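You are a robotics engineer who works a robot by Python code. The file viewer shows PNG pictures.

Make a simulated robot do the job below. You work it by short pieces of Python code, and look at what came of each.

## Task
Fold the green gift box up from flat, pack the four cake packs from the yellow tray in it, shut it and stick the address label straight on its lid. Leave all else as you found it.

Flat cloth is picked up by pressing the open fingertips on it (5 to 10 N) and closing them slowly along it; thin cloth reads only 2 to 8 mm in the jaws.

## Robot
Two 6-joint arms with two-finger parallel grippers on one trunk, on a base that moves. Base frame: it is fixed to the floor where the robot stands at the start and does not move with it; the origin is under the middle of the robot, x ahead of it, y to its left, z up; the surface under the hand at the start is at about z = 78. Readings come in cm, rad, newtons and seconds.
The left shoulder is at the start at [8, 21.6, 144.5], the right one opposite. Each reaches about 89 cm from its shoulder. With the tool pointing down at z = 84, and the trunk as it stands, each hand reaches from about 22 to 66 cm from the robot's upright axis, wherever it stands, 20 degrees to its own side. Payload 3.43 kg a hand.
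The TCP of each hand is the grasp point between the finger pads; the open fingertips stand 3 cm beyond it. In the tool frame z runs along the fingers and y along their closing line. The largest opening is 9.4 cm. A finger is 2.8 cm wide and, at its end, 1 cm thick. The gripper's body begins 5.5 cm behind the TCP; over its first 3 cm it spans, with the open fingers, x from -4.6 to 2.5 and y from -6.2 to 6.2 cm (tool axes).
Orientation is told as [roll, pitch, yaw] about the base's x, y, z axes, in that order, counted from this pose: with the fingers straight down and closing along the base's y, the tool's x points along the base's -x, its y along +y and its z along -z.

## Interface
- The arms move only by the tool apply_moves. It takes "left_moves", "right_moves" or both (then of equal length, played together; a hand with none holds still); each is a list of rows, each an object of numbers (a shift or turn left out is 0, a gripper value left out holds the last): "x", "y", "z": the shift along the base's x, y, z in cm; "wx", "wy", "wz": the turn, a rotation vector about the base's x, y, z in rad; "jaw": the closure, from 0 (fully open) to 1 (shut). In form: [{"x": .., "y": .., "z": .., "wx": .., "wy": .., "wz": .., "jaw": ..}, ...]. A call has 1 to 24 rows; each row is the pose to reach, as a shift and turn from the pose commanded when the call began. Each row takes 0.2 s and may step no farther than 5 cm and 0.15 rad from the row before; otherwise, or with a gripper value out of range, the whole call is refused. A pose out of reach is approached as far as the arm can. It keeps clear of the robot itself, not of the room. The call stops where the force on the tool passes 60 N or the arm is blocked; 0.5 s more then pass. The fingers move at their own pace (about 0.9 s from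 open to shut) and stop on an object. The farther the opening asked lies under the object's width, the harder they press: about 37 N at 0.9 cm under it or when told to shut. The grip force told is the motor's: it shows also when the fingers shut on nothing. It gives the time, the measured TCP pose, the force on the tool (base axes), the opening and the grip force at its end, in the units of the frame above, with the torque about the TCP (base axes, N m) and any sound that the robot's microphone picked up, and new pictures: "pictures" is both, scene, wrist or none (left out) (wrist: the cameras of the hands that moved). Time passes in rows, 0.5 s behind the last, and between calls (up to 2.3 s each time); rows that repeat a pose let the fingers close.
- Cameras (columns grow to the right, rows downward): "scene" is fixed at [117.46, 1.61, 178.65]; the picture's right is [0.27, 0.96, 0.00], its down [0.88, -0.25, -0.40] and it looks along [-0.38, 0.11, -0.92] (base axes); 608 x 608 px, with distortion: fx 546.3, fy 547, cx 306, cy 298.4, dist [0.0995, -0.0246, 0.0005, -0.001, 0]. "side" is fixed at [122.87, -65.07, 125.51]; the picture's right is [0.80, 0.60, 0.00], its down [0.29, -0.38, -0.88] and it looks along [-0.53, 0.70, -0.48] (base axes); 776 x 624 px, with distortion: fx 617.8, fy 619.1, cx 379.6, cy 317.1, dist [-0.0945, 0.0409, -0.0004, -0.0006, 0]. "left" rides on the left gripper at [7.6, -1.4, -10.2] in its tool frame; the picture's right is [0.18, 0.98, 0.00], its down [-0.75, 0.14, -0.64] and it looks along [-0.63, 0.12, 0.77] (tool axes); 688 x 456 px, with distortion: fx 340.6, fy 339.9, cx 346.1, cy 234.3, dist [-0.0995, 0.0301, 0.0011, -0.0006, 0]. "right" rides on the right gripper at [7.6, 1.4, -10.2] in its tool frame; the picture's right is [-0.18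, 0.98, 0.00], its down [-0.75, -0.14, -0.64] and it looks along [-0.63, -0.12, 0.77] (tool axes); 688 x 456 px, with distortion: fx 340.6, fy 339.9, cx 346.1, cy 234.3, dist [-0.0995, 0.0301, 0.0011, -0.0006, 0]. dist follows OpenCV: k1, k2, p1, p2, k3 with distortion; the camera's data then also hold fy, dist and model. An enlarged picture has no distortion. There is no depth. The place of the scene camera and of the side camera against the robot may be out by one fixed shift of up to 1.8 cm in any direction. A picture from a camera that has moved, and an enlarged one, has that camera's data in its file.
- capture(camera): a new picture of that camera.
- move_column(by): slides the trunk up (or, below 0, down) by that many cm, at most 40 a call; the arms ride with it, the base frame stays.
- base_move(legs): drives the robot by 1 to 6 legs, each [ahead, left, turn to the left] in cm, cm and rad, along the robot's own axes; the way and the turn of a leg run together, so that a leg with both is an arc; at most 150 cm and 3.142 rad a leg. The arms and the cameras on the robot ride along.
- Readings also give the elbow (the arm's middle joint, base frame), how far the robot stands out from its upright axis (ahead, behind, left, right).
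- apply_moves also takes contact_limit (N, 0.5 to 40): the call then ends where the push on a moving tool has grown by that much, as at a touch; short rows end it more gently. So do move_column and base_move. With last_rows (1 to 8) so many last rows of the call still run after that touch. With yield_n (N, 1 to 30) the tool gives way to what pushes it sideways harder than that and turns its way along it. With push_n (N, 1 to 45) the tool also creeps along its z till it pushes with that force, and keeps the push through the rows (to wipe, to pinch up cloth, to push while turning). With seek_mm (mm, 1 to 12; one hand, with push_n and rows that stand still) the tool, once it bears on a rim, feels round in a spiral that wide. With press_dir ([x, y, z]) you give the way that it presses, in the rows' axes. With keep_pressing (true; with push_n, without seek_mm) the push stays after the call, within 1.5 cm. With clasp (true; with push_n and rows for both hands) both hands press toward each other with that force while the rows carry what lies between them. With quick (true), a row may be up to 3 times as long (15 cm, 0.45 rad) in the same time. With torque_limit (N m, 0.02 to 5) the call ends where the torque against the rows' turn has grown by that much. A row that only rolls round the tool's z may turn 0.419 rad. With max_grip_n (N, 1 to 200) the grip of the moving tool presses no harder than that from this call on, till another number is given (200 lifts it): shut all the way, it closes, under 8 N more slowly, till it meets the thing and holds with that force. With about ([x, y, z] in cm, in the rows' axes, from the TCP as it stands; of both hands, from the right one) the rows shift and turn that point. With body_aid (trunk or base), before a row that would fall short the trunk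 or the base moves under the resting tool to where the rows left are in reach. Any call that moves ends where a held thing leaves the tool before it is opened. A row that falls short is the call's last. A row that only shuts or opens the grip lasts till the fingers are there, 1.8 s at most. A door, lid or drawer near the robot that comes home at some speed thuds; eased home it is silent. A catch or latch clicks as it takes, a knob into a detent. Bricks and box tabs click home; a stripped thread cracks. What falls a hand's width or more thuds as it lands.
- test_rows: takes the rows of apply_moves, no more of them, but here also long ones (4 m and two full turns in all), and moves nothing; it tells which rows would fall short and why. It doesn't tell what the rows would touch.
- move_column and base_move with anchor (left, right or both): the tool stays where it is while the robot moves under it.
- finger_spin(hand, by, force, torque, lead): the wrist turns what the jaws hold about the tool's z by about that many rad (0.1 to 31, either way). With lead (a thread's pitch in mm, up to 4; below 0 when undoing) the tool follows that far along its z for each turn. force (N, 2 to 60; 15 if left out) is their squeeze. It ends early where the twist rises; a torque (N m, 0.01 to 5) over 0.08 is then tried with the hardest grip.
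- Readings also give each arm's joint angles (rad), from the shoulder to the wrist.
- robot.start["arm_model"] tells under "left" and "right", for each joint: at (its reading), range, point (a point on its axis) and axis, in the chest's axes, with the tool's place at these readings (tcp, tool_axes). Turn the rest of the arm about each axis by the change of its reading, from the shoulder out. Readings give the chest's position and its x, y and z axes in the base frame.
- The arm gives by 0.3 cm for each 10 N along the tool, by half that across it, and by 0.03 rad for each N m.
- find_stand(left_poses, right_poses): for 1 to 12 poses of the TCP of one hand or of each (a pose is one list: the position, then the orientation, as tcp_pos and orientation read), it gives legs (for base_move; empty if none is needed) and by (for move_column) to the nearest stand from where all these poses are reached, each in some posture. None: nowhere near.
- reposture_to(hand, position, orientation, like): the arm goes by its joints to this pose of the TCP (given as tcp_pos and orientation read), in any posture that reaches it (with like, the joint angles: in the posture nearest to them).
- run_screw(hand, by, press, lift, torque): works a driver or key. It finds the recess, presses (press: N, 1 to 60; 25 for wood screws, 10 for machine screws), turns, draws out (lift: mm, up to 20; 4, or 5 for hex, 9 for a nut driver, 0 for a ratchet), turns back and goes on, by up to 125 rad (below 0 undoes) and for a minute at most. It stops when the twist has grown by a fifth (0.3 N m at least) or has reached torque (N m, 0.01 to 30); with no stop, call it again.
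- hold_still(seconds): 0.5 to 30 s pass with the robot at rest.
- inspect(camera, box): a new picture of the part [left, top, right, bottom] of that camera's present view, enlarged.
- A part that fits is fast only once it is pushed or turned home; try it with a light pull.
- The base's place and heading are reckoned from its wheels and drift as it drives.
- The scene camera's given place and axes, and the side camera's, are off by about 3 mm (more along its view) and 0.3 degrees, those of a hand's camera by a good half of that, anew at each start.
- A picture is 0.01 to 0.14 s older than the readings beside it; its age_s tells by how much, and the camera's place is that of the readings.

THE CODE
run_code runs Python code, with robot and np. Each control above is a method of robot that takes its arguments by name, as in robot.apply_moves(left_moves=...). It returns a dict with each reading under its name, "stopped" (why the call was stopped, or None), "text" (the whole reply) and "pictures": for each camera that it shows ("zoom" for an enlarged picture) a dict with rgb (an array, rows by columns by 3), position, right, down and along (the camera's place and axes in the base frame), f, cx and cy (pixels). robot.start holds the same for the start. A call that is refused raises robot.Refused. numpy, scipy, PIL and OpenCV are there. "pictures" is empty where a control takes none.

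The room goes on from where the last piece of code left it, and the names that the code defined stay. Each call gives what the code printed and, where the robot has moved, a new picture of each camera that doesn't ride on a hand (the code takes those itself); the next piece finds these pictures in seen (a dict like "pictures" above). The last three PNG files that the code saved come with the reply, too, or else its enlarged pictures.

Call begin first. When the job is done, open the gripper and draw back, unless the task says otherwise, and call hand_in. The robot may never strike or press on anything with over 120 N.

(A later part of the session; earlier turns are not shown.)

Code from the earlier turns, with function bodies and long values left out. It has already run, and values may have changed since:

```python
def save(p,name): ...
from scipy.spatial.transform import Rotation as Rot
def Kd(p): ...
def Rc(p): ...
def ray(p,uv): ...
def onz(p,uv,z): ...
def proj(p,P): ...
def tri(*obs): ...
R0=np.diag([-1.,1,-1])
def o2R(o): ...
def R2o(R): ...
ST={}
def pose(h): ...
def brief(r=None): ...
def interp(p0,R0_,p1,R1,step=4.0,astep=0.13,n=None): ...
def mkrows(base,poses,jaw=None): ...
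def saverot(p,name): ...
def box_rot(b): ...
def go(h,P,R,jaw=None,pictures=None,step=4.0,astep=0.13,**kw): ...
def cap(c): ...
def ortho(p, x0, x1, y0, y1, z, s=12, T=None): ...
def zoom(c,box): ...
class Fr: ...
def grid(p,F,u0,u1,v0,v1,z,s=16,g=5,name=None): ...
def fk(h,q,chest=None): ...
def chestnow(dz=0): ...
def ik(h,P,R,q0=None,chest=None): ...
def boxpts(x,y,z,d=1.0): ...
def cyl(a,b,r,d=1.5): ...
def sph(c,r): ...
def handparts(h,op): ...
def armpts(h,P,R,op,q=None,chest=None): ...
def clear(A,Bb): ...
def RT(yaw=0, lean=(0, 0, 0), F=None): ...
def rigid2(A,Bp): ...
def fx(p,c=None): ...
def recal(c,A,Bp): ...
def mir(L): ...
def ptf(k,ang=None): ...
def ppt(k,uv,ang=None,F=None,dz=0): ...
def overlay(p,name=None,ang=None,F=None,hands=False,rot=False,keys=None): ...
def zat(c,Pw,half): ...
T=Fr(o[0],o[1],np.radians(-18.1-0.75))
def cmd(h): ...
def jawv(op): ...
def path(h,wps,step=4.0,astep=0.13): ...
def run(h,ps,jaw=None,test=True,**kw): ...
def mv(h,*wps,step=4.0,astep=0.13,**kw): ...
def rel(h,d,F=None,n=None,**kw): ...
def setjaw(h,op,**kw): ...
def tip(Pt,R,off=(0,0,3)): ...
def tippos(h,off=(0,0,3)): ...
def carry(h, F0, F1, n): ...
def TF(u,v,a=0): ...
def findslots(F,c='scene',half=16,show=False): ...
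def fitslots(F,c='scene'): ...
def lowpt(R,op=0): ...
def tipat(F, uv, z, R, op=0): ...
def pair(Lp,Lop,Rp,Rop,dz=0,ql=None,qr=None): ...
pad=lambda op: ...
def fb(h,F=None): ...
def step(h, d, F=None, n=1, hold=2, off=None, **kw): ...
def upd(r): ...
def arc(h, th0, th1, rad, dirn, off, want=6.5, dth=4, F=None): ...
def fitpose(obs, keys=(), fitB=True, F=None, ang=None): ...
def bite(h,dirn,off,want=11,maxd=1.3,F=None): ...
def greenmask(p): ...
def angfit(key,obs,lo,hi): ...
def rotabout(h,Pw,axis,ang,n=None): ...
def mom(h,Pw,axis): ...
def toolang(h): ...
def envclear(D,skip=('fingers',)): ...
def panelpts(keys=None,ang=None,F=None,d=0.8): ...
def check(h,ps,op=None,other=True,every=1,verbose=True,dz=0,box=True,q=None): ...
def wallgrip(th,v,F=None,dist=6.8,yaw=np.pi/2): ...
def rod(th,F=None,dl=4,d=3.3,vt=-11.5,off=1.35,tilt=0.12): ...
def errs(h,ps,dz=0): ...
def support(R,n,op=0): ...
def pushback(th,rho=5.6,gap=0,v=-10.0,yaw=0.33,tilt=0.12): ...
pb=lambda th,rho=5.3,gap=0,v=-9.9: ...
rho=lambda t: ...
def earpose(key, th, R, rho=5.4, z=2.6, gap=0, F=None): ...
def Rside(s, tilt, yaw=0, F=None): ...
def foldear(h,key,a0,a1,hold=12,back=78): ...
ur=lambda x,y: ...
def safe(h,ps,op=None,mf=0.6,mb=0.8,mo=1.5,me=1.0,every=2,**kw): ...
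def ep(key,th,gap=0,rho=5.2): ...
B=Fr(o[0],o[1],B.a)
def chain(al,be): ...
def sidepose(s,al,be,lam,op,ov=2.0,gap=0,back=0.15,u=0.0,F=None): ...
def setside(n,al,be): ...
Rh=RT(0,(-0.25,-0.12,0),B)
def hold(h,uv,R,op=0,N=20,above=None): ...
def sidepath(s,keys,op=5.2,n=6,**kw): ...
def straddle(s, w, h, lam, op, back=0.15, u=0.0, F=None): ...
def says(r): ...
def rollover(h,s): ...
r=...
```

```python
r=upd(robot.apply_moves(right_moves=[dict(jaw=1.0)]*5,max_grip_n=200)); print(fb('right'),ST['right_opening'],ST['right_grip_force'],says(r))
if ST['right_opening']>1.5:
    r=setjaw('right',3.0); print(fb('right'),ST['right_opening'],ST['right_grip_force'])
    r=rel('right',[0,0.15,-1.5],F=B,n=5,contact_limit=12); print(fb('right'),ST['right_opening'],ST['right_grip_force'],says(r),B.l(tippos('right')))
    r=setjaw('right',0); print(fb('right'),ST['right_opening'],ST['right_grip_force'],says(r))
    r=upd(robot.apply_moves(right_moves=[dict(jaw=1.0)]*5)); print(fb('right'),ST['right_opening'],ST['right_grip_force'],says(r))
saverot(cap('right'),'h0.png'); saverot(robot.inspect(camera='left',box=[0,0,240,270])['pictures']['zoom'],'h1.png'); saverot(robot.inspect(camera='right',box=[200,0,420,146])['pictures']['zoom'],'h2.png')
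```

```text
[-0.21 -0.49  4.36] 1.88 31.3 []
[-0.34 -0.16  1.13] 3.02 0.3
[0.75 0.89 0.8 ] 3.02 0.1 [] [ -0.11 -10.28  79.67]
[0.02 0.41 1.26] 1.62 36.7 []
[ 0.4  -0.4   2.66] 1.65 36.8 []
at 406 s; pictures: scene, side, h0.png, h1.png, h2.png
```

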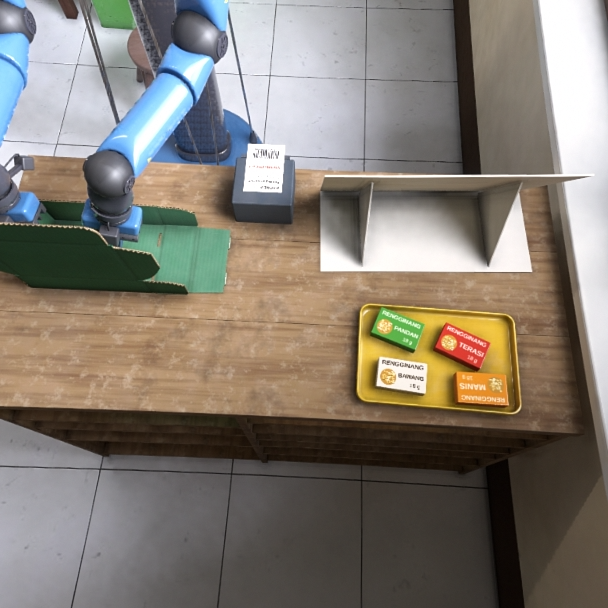

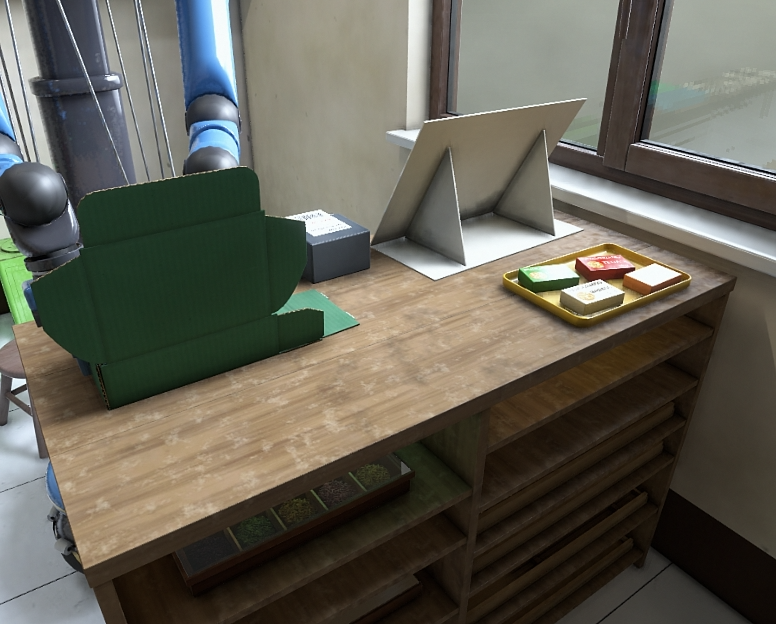

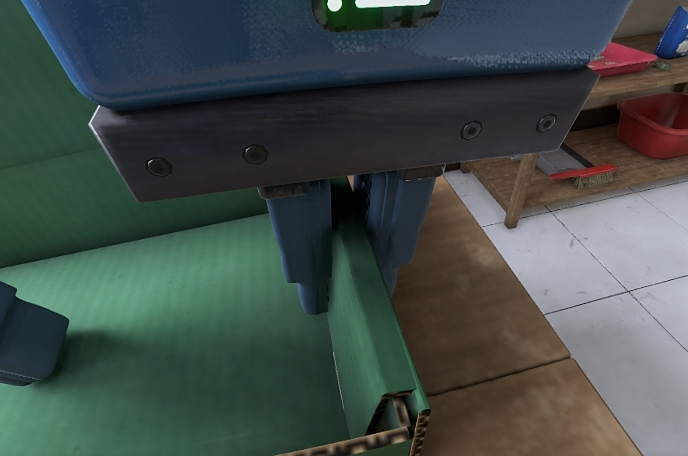

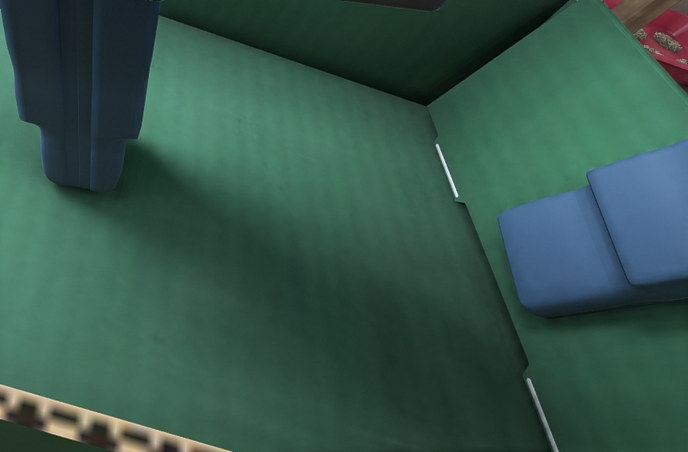

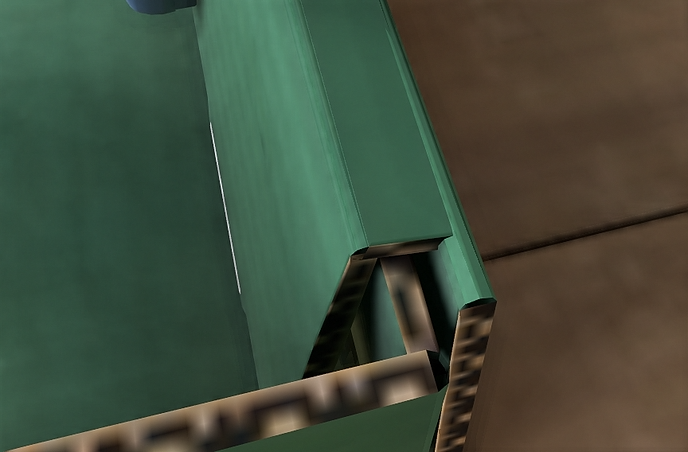

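```python
pl=cap('left'); setside('R',90,176)
o=B.w([0,1.0,0]); B=Fr(o[0],o[1],B.a)
got=[]
grid(pl,B,-9,9,-13,14,78.3,36,g=2,name='g0.png'); overlay(pl,'h1.png',rot=True,hands=True)
```

```text
at 406 s; pictures: g0.png, h1.png
```

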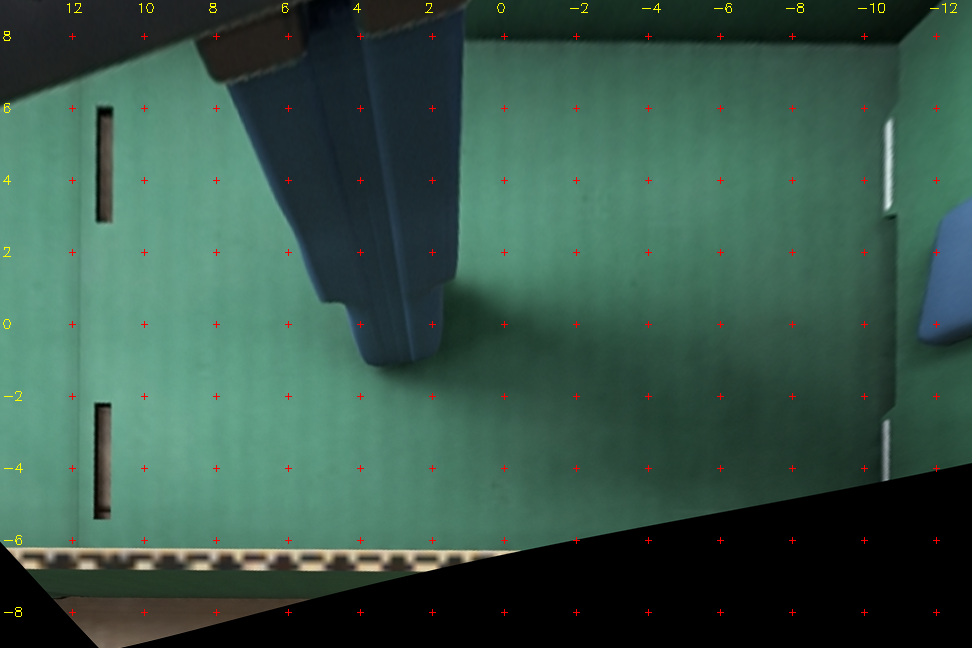

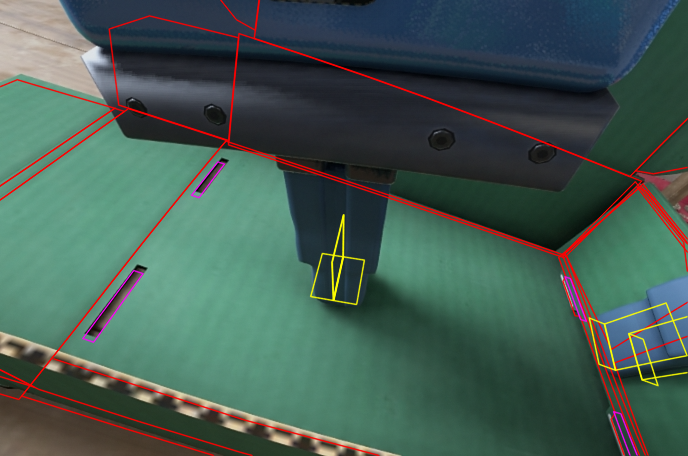

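```python
o=B.w([0.2,0,0]); B=Fr(o[0],o[1],B.a)
r=rel('left',[0,0,-2.0],n=8,contact_limit=4); r=upd(robot.apply_moves(left_moves=[{}]*10,push_n=35,press_dir=[0,0,-1],keep_pressing=True)); print(fb('left'))
r=setjaw('right',2.6); print(ST['right_opening'])
r=step('right',[0,-0.3,-0.4],n=2,off=(0,1.3,3))
for i in range(12):
    r=step('right',[0,-0.1,0],off=(0,ST['right_opening']/2,3)); s_=says(r)
    if s_: print(s_); break
    if fb('right')[1]>24: break
print(ST['right_opening'],fb('left'))
saverot(cap('right'),'h0.png'); saverot(robot.inspect(camera='left',box=[0,0,240,270])['pictures']['zoom'],'h1.png'); saverot(robot.inspect(camera='right',box=[200,0,420,146])['pictures']['zoom'],'h2.png')
```

```text
[-7.93  3.21 29.15]
2.56
step [ -0.2  -10.26  79.46] F [ 0.18 -0.14 -0.41]  
step [ -0.24 -10.39  79.53] F [ 0.1  -0.09 -0.37]  
step [ -0.36 -10.48  79.3 ] F [-0.85  2.4   0.38]  
step [ -0.36 -10.49  79.3 ] F [-1.11  4.13 -0.45]  
step [ -0.36 -10.48  79.3 ] F [-0.91  4.34 -0.54]  
step [ -0.38 -10.44  79.43] F [ 0.78  8.06 -1.13]  
step [ -0.38 -10.41  79.43] F [ 0.96  9.76 -1.45]  
step [ -0.37 -10.43  79.42] F [ 0.97 11.65 -1.12]  
step [ -0.26 -10.56  79.51] F [ 1.17 12.3  -2.14]  
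step [ -0.27 -10.58  79.51] F [ 0.68 13.72 -0.74]  
step [ -0.26 -10.58  79.52] F [ 0.46 14.4  -1.13]  
step [ -0.   -10.68  79.54] F [ 0.04 15.48  0.04]  
step [ -0.   -10.66  79.54] F [-0.21 15.14  0.32]  
2.8 [-4.89 -2.96 33.11]
at 422 s; pictures: scene, side, h0.png, h1.png, h2.png
```

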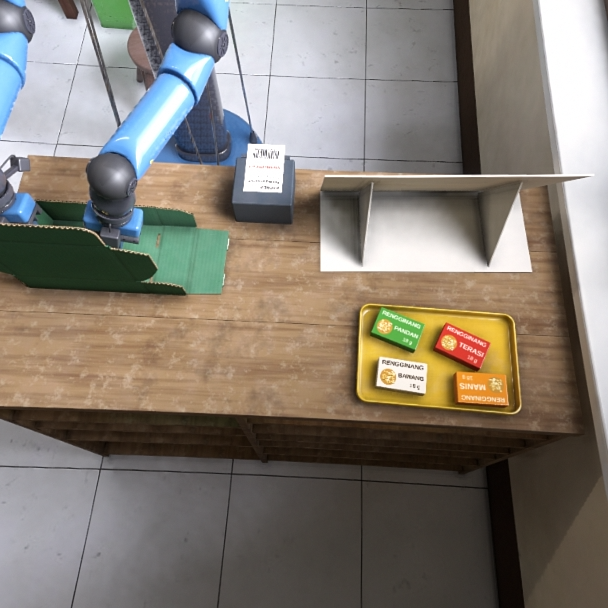

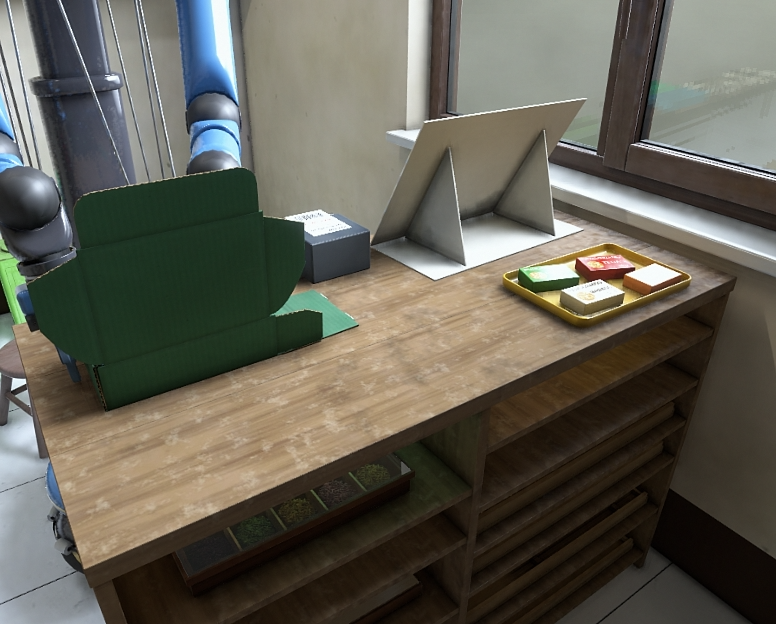

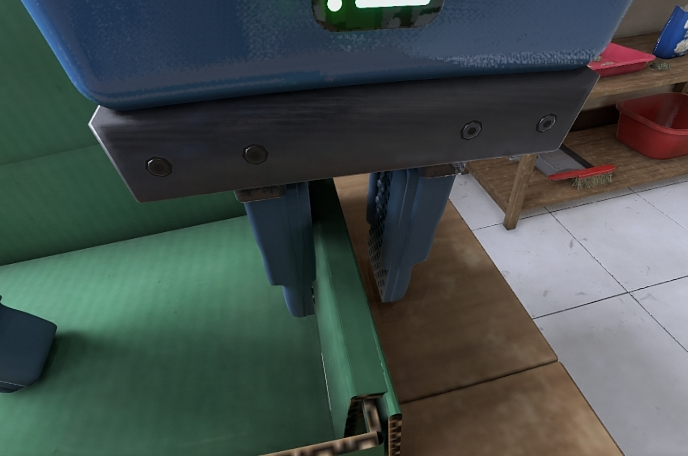

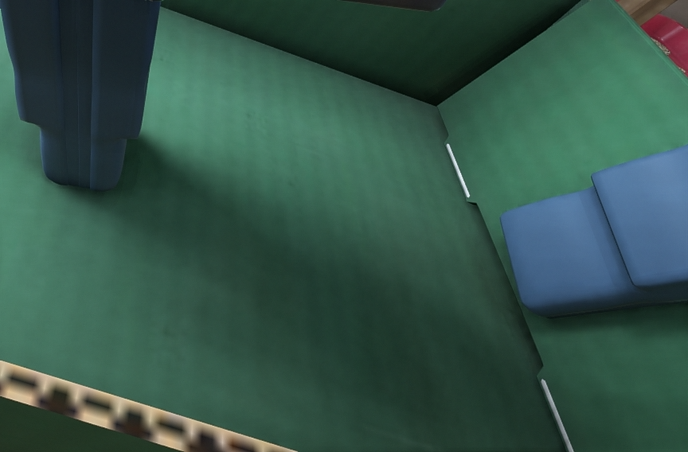

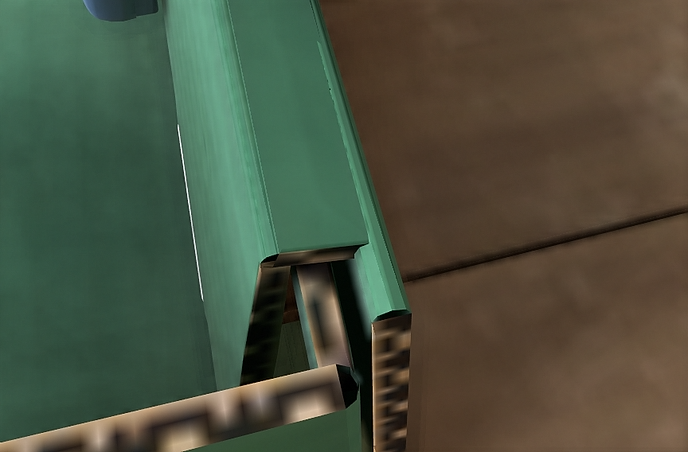

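```python
r=upd(robot.apply_moves(left_moves=[{}]*6,push_n=42,press_dir=[0,0,-1],keep_pressing=True)); print(fb('left'))
for i in range(12):
    r=step('right',[0,-0.12,0],off=(0,ST['right_opening']/2,3)); s_=says(r); print('      ',ST['right_opening'],fb('left'))
    if s_: print(s_); break
    if fb('right')[1]>28: break
saverot(cap('right'),'h0.png'); saverot(robot.inspect(camera='left',box=[0,0,240,270])['pictures']['zoom'],'h1.png'); saverot(robot.inspect(camera='right',box=[200,0,420,146])['pictures']['zoom'],'h2.png')
```

```text
[-5.43 -2.01 40.94]
step [ -0.   -10.73  79.54] F [ 3.96 17.56 -2.83]  
       2.83 [-6.2 -2.9 43.3]
step [ -0.15 -10.7   79.35] F [ 3.87 19.26 -2.82]  
       2.84 [-5.83 -3.12 43.43]
step [ -0.18 -10.89  79.46] F [ 3.53 20.4  -2.56]  
       2.83 [-6.15 -4.59 43.03]
step [ -0.29 -10.89  79.52] F [ 3.55 22.2  -2.49]  
       2.88 [-5.45 -6.23 42.55]
step [ -0.25 -11.01  79.55] F [ 3.07 22.87 -3.1 ]  
       2.92 [-5.1  -7.18 42.33]
step [ -0.25 -11.02  79.55] F [ 1.21 24.47 -2.3 ]  
       2.9 [-4.82 -7.79 41.63]
step [ -0.28 -10.98  79.52] F [ 1.03 25.77 -2.08]  
       2.96 [-4.61 -9.56 41.65]
step [ -0.29 -10.98  79.52] F [ 0.89 26.84 -0.16]  
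       2.96 [ -4.35 -10.14  41.44]
step [ -0.36 -11.37  79.43] F [ 1.88 28.6  -0.04]  
       2.93 [ -4.05 -12.    41.01]
at 430 s; pictures: scene, side, h0.png, h1.png, h2.png
```

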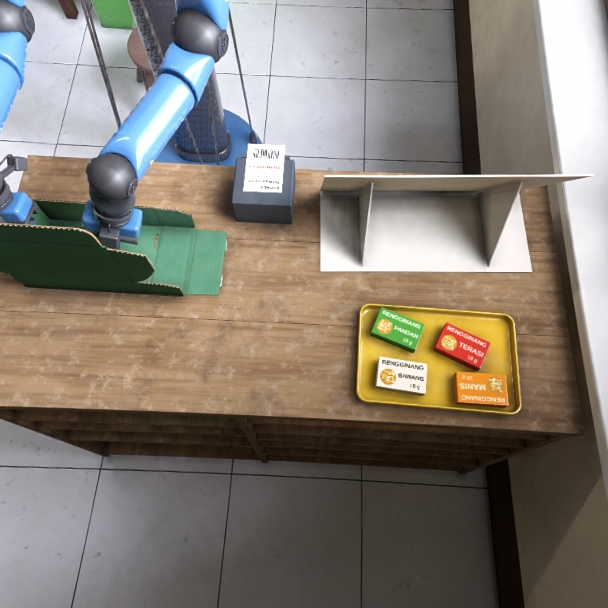

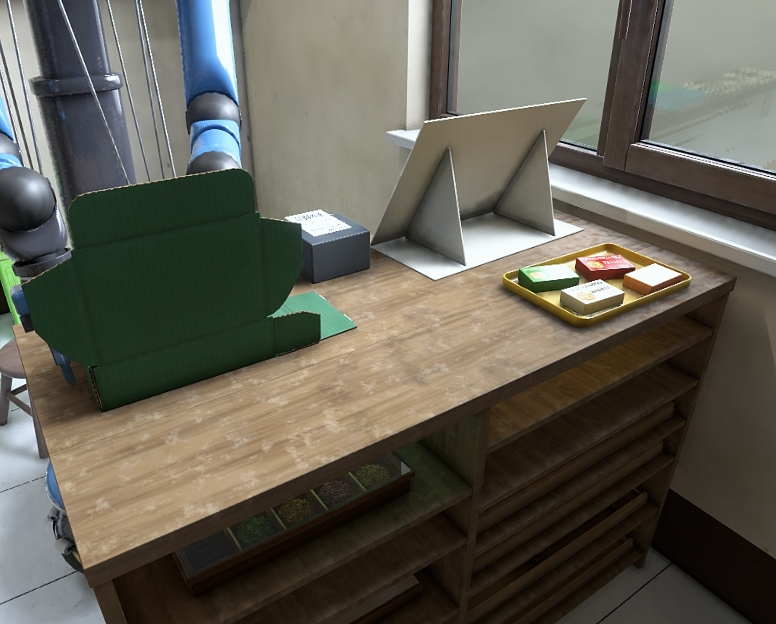

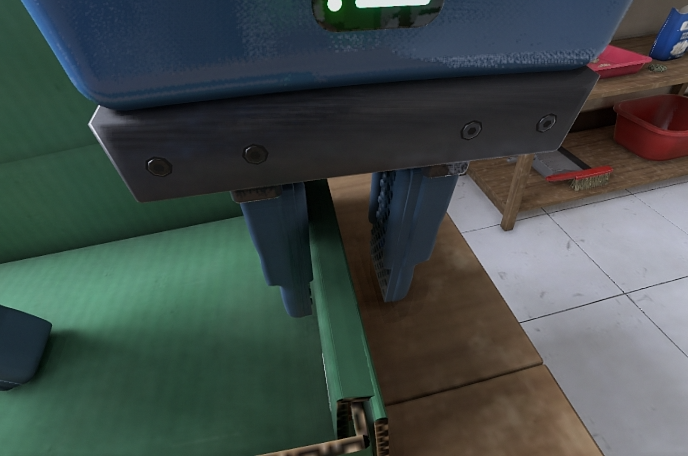

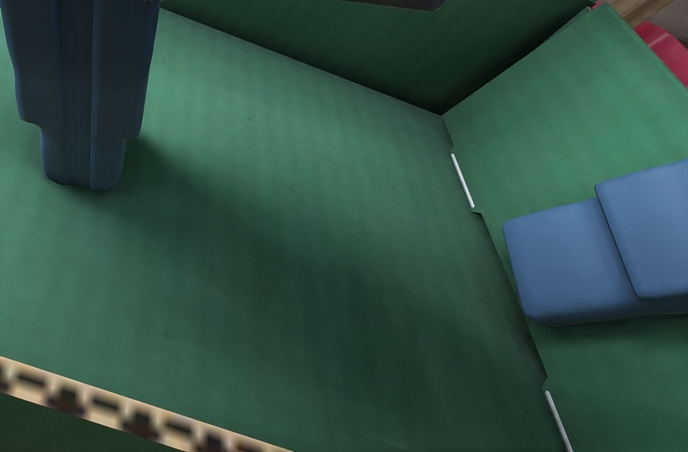

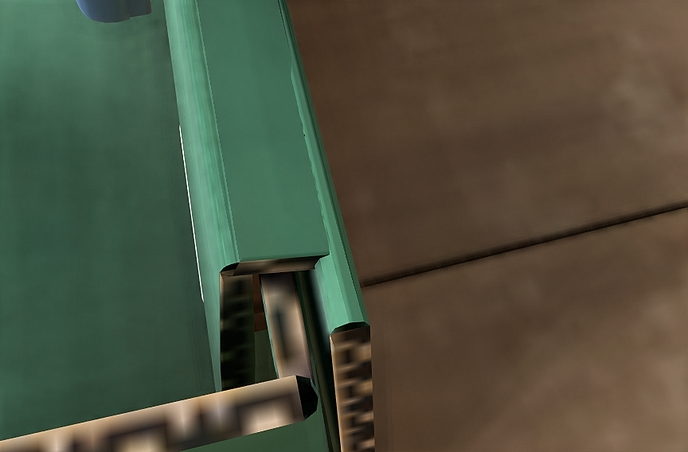

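```python
pl=cap('left'); print(B.l(pl['position']))
grid(pl,B,-9,9,-13,14,78.3,36,g=2,name='g0.png')
q=robot.inspect(camera='left',box=[30,130,130,196])['pictures']['zoom']; 
uv=proj(pl,B.w([4.2,-11.2,78.4]))[0]; q=robot.inspect(camera='left',box=[int(uv[0]-57),int(uv[1]-38),int(uv[0]+57),int(uv[1]+38)])['pictures']['zoom']; saverot(q,'h1.png')
pr=cap('right'); print(B.l(pr['position'])); grid(pr,B,-9,1,-16,-8,78.3,80,g=1,name='g1.png');
```

```text
[-9.34  4.68 90.6 ]
[ -9.9  -12.21  91.37]
at 430 s; pictures: g0.png, h1.png, g1.png
```

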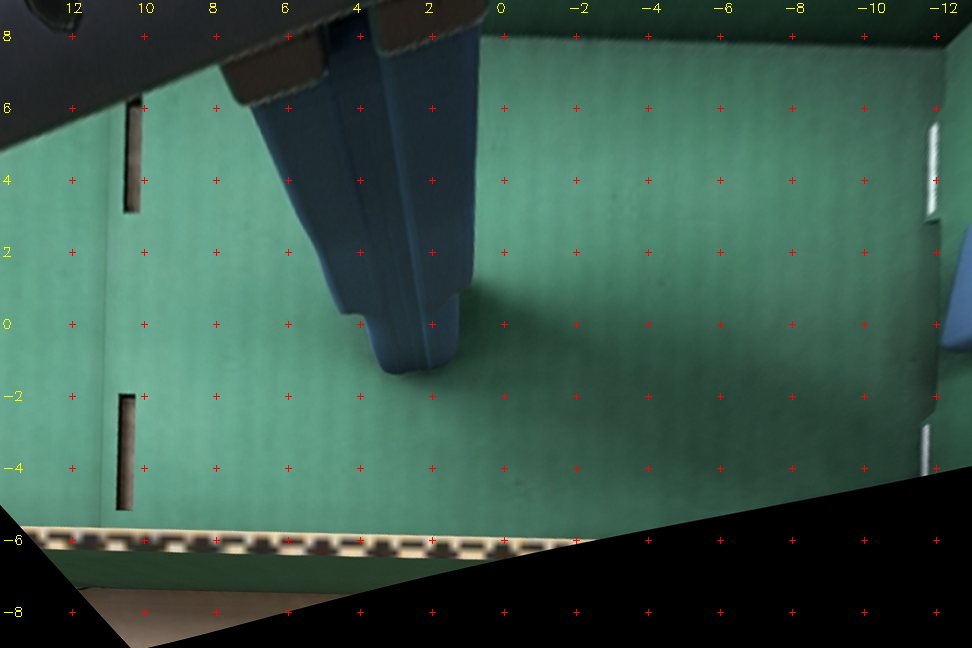

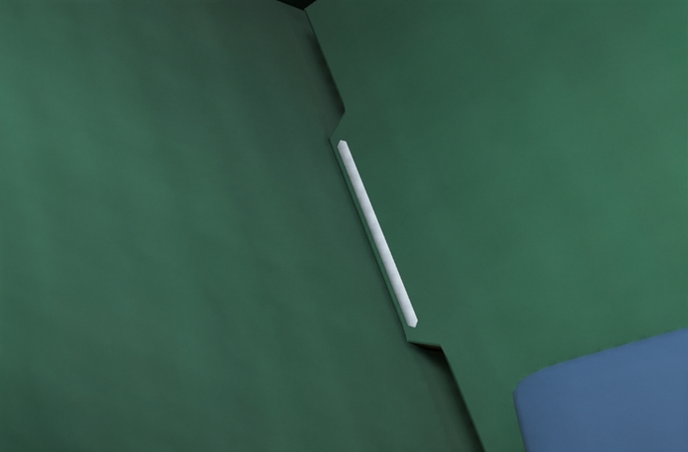

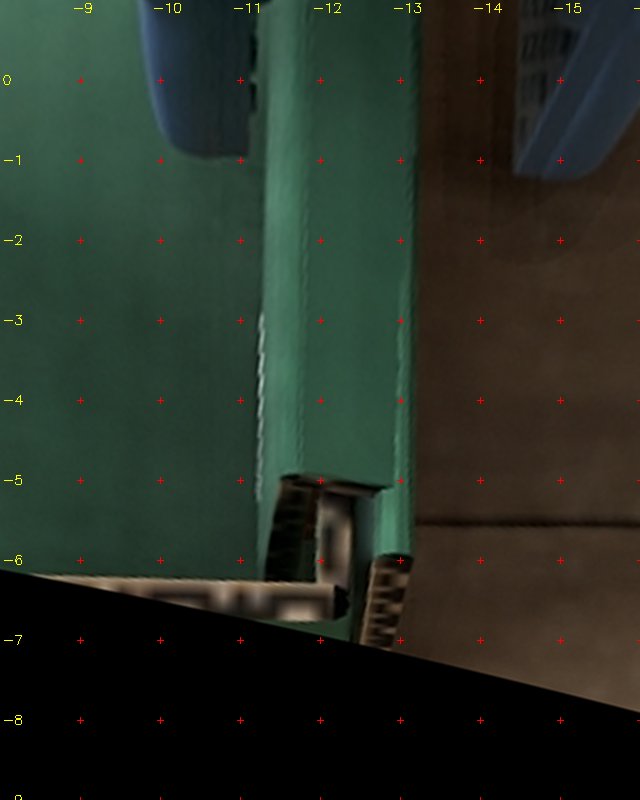

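```python
for i in range(7):
    r=step('right',[0,-0.04 if fb('right')[1]>26 else -0.12,0.13],off=(0,ST['right_opening']/2,3)); s_=says(r); print('      ',ST['right_opening'],fb('left'))
    if s_: print(s_); break
    if fb('right')[2]<-12: break
pr=cap('right'); grid(pr,B,-9,1,-16,-8,78.3,70,g=1,name='g1.png')
pl=cap('left'); uv=proj(pl,B.w([4.2,-11.6,78.4]))[0]; q=robot.inspect(camera='left',box=[int(uv[0]-57),int(uv[1]-38),int(uv[0]+57),int(uv[1]+38)])['pictures']['zoom']; saverot(q,'h1.png')
```

```text
step [ -0.35 -11.43  79.43] F [ 1.12 28.08 -2.24]  
       2.92 [ -4.23 -11.97  41.08]
step [ -0.3  -11.24  79.46] F [ 1.28 28.56 -3.84]  
       2.92 [ -3.93 -12.82  41.04]
step [ -0.26 -11.5   79.57] F [ 1.19 26.39 -6.41]  
       2.92 [ -4.7  -13.08  41.22]
step [ -0.19 -11.4   79.57] F [  1.73  27.06 -10.01]  
       2.93 [ -3.98 -14.23  41.54]
step [ -0.2  -11.41  79.58] F [  2.11  26.67 -12.13]  
       2.92 [ -5.02 -14.03  41.94]
at 433 s; pictures: scene, side, g1.png, h1.png
```

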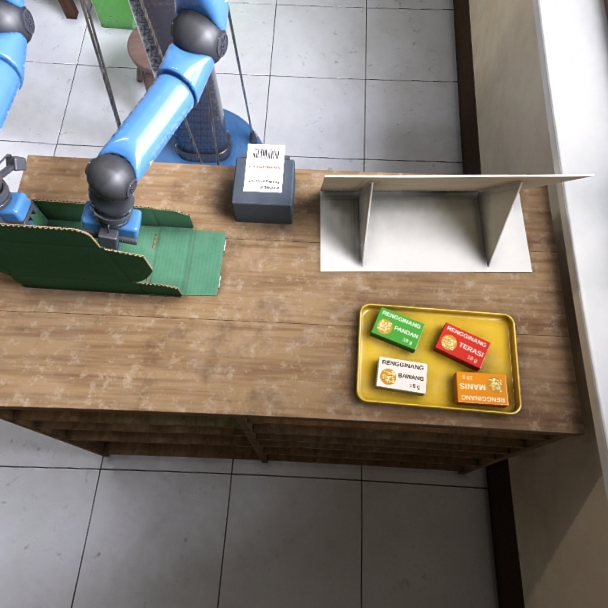

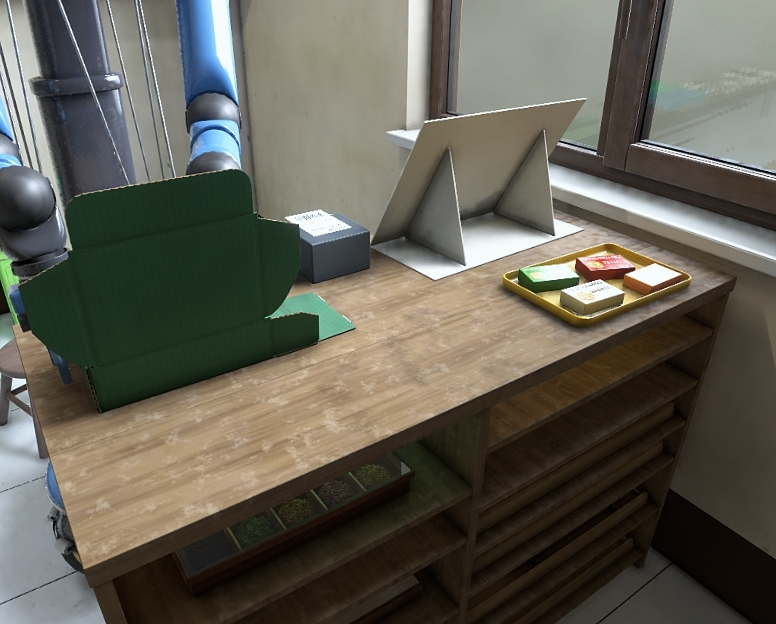

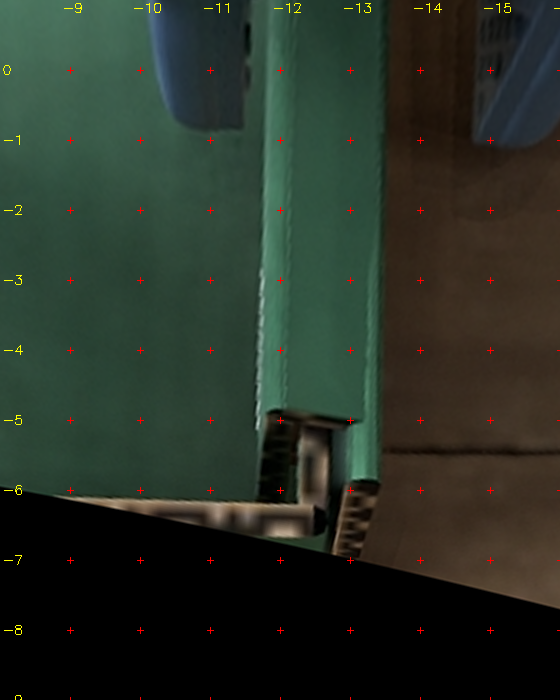

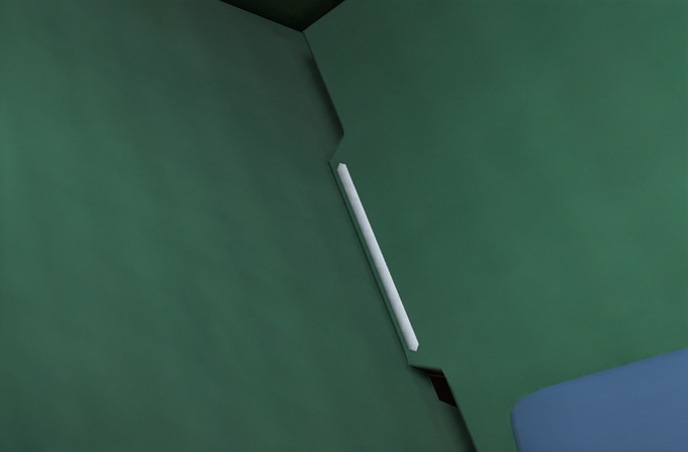

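```python
for i in range(7):
    r=step('right',[0,-0.12,0.04 if fb('right')[2]>-12 else 0],off=(0,ST['right_opening']/2,3)); s_=says(r); print('      ',ST['right_opening'],fb('left'))
    if s_: print(s_); break
    if fb('right')[1]>33: break
pr=cap('right'); grid(pr,B,-9,1,-17,-9,78.3,70,g=1,name='g1.png')
pl=cap('left'); uv=proj(pl,B.w([4.2,-11.9,78.4]))[0]; q=robot.inspect(camera='left',box=[int(uv[0]-57),int(uv[1]-38),int(uv[0]+57),int(uv[1]+38)])['pictures']['zoom']; saverot(q,'h1.png')
```

```text
step [ -0.31 -11.7   79.57] F [  1.91  26.68 -11.66]  
       2.92 [ -4.06 -14.78  42.08]
step [ -0.25 -11.73  79.65] F [  1.91  28.14 -11.15]  
       2.95 [ -3.77 -15.56  41.6 ]
step [ -0.24 -11.77  79.66] F [  1.71  29.58 -11.75]  
       2.96 [ -3.18 -16.82  41.13]
step [ -0.37 -11.92  79.6 ] F [  1.47  30.3  -10.54]  
       2.99 [ -3.29 -18.13  40.18]
step [ -0.35 -12.    79.71] F [  1.56  31.97 -11.2 ]  
       3.0 [ -2.58 -19.31  40.68]
step [  0.09 -12.39  79.55] F [ 0.25 32.48 -7.09] stopped in row 3 (left hand): the force on the tool passed its limit at 72 N (the readings are from after the stop); the commanded pose is now the measured one 
       2.6 [ -2.85 -17.94  43.9 ]
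['stops so far: 1, the hardest at 72 N', 'stopped in row 3 (left hand): the force on the tool passed its limit at 72 N (the readings are from after the stop); the commanded pose is now the measured one']
at 438 s; hardest force stop 72 N; pictures: scene, side, g1.png, h1.png
```

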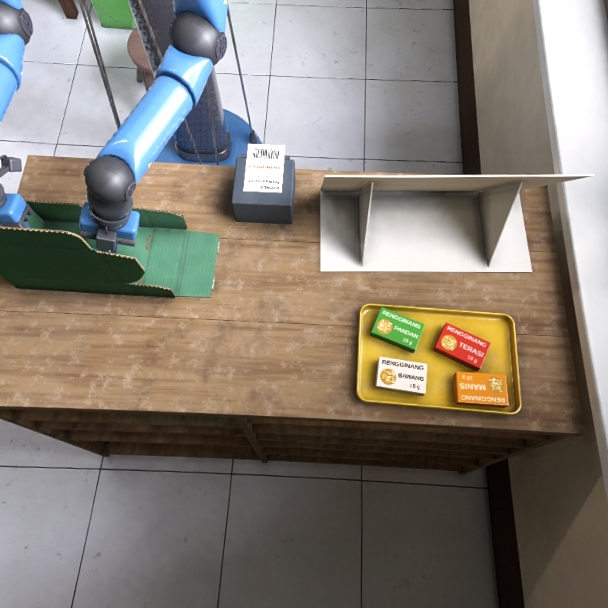

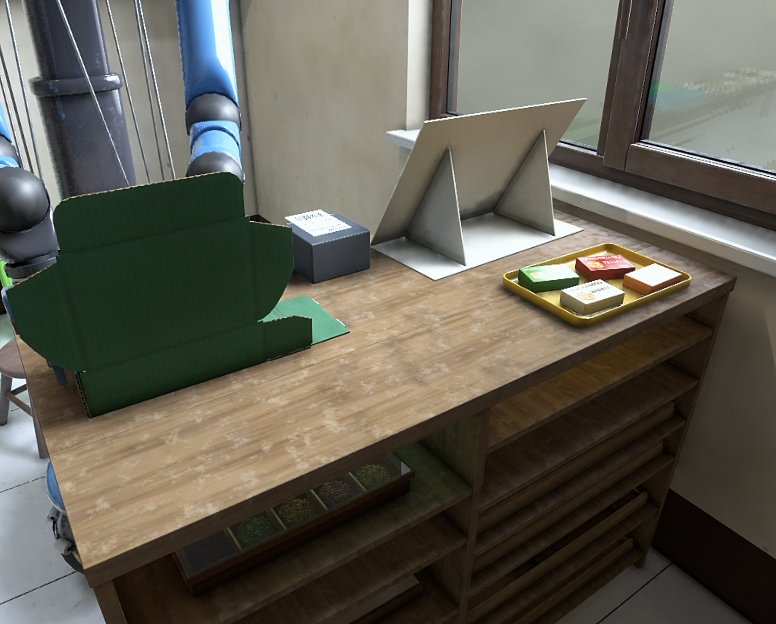

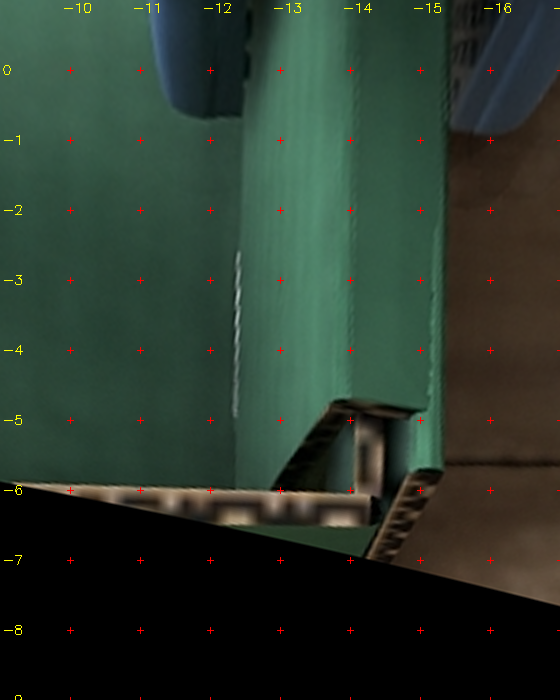

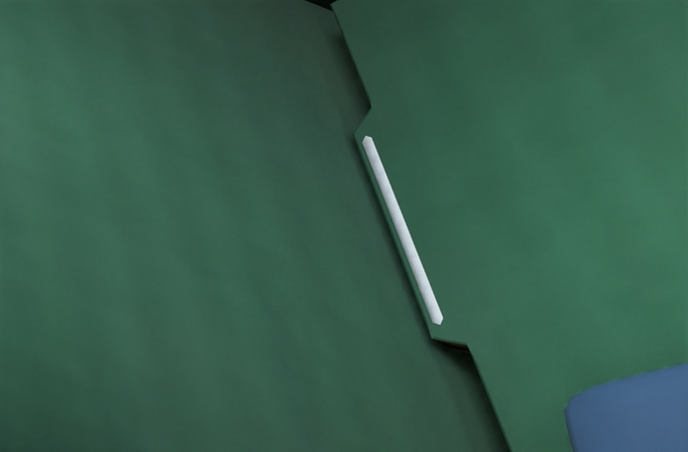

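```python
r=upd(robot.hold_still(seconds=1)); print(r['text'])
pl=cap('left'); grid(pl,B,-9,9,-15,14,78.3,33,g=2,name='g0.png'); saverot(cap('right'),'h0.png')
save(zat('side',B.w([7,-13,82]),6),'z0.png')
```

```text
time_s: 438.5
left_tcp_pos: [57.68, -21.59, 81.49]
left_orientation: [-0.3, -0.121, -0.3]
left_contact_force: [-1.2, -3.4, 5.5]
left_mean force: [-1.25, -1.35, 5.39]
left_moment: [-0.02, 0.08, 0.0]
left_opening: 0.01
left_grip_force: 0.2
left_joint angles: [-0.375, 0.368, 0.0, 1.272, 0.234, -1.414, 0.368]
left_elbow: [32.71, 5.76, 102.31]
right_tcp_pos: [51.76, -37.34, 82.55]
right_orientation: [0.069, -0.161, -0.35]
right_contact_force: [-0.8, 0.6, -0.1]
right_mean force: [-0.06, 0.21, -0.09]
right_moment: [0.02, -0.01, 0.02]
right_opening: 2.6
right_grip_force: 0.0
right_joint angles: [-0.028, 0.227, 0.0, 1.531, 0.058, -1.593, 0.056]
right_elbow: [17.75, -28.38, 100.38]
trunk travel left (down, up): [-68.1, 15.9]
robot x, y, heading: [5.46, -1.77, -0.327]
stands out: [59.4, 40.4, 35.6, 35.5]
chest position: [5.7, -1.86, 134.88]
chest axes: [[0.9487, -0.3161, 0.0004], [0.3161, 0.9487, 0.0003], [-0.0005, -0.0001, 1.0]]
stops so far: 1, the hardest at 72 N
at 439 s; pictures: scene, side, g0.png, h0.png, z0.png
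```

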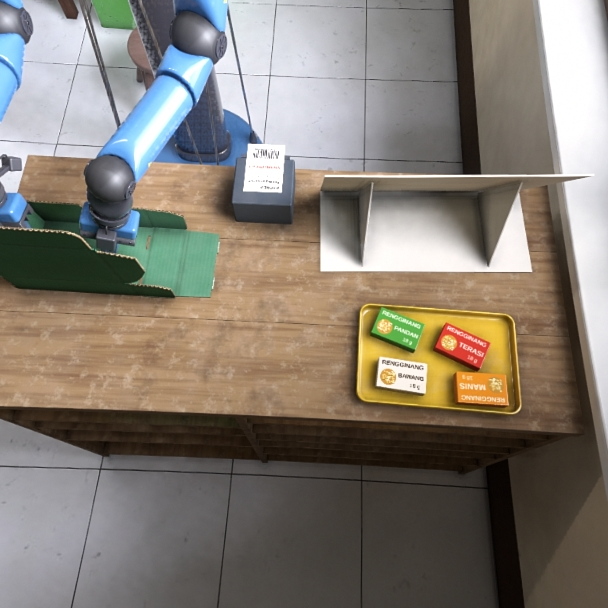

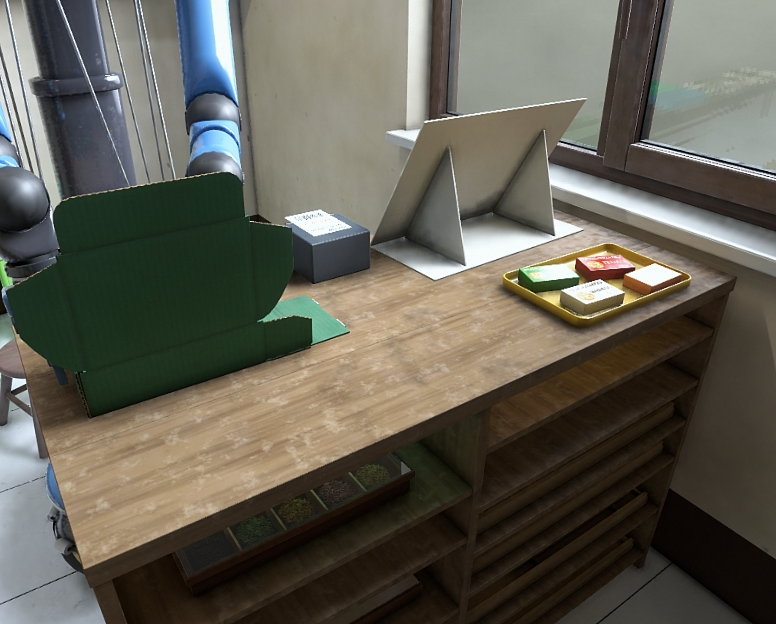

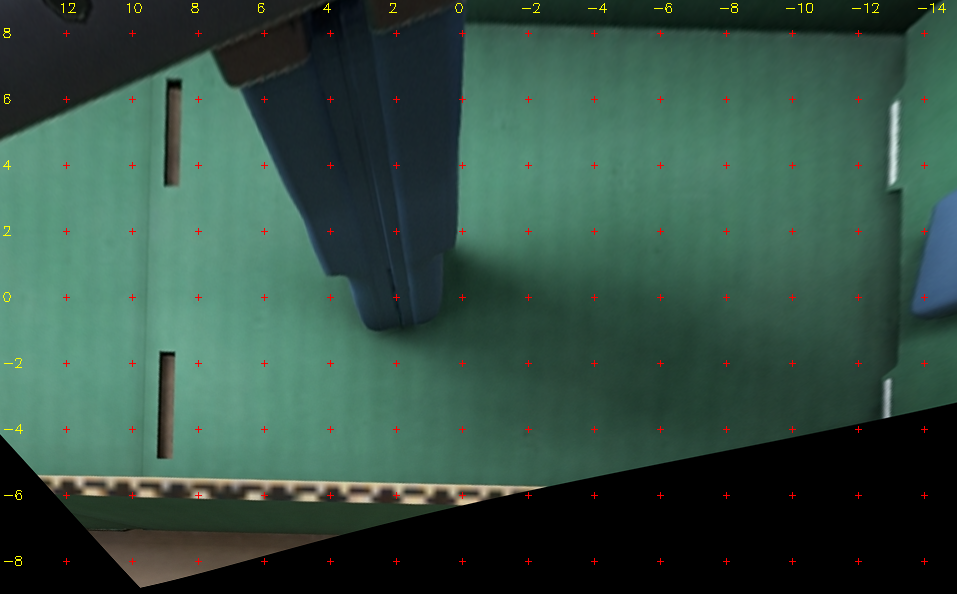

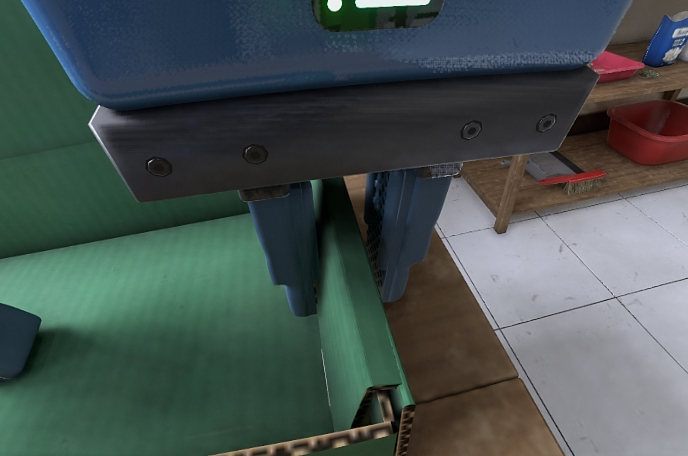

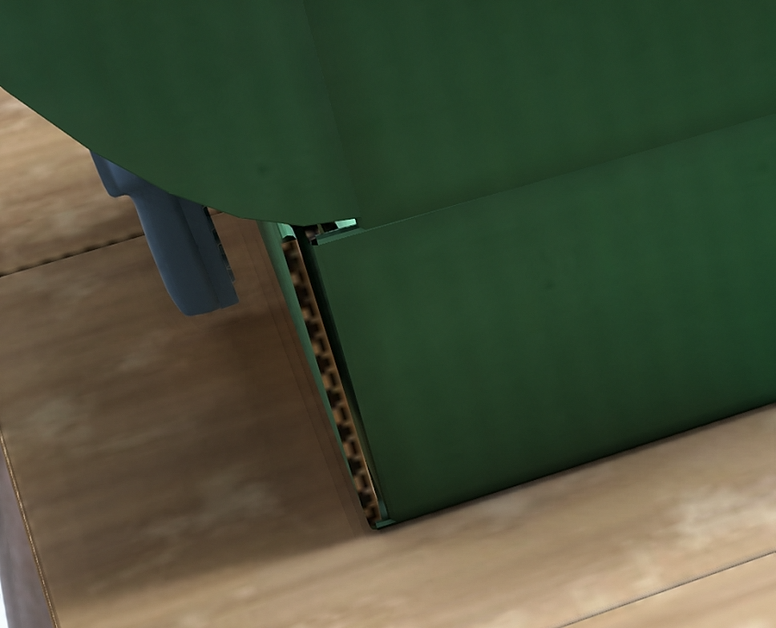

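```python
o=B.w([0.45,-2.27,0]); B=Fr(o[0],o[1],B.a+np.radians(-1.5)); print(T.l(B.o),np.degrees(B.a-T.a))
def innertip(s,w,h,lam,op,back=0.06,u=0.0):
    R=B.R@Rot.from_rotvec([-s*np.radians(lam),0,0]).as_matrix()@Rot.from_rotvec([0,-back,0]).as_matrix()@R0
    return tip(B.w([u,s*w,78.15+h]),R,(0,-s*op/2,3)),R
r=upd(robot.apply_moves(left_moves=[{}]*10,push_n=36,press_dir=[0,0,-1],keep_pressing=True)); print(fb('left'),B.l(tippos('left')))
r=setjaw('right',5.0)
uh=B.l(tippos('left',lowpt(Rh)[0]))[0]
ps=path('right',[innertip(-1,9.4,1.2,-13,5.0,u=uh),innertip(-1,9.9,0.75,-13,5.0,u=uh)],step=0.5,astep=0.04); check('right',ps,every=3)
r=run('right',ps,contact_limit=5); print(says(r),fb('right'))
for i in range(14):
    r=step('right',[0,-0.12,0.01],off=(0,ST['right_opening']/2,3)); s_=says(r)
    if [x for x in s_ if 'stops so far' not in x]: print(s_); break
    if fb('right')[1]>22: break
pr=cap('right'); saverot(pr,'h0.png')
pl=cap('left'); uv=proj(pl,B.w([4.2,-11,78.4]))[0]; q=robot.inspect(camera='left',box=[int(uv[0]-57),int(uv[1]-38),int(uv[0]+57),int(uv[1]+38)])['pictures']['zoom']; saverot(q,'h1.png')
```

```text
[61.55 -7.65  0.  ] -1.499999999999999
[-5.61  1.2  31.17] [-0.11  4.28 78.53]
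right n=10 ik 0.0 | other (6.3, 'body', 'body', 6) | env (8.4, 'body', 'table', 9) | box (3.0, 'body', 'inR', 9) | fingers (0.6, 'f', 'base', 9) | q [-0.16  0.3   0.    1.42 -0.23 -1.7   0.15]
['stops so far: 1, the hardest at 72 N'] [-0.35  0.08 -0.5 ]
step [ -1.27 -10.07  78.96] F [ 0.27 -0.19 -0.07]  
step [ -1.12 -10.18  78.9 ] F [-0.23  0.9   0.  ]  
step [ -1.17 -10.3   79.04] F [ 0.04  0.2  -0.13]  
step [ -1.17 -10.33  79.04] F [-0.9   1.29 -0.27]  
step [ -1.3  -10.35  78.96] F [ 0.48  2.66 -1.24]  
step [ -1.3  -10.35  78.95] F [0.38 3.68 0.52]  
step [ -1.27 -10.49  78.95] F [0.04 4.67 0.59]  
step [ -1.25 -10.59  78.96] F [ 0.66  4.91 -1.52]  
step [ -1.3  -10.64  78.93] F [ 0.18  4.71 -1.4 ]  
step [ -1.07 -10.85  79.04] F [0.01 5.77 0.5 ]  
step [ -1.15 -10.98  79.03] F [ 0.03  4.76 -1.84]  
step [ -1.17 -11.12  79.1 ] F [ 0.09  5.21 -1.08]  
step [ -1.17 -11.15  79.1 ] F [ 0.09  7.3  -2.13]  
step [ -1.19 -11.13  79.09] F [ 0.57  8.66 -1.94]
at 454 s; pictures: scene, side, h0.png, h1.png
```

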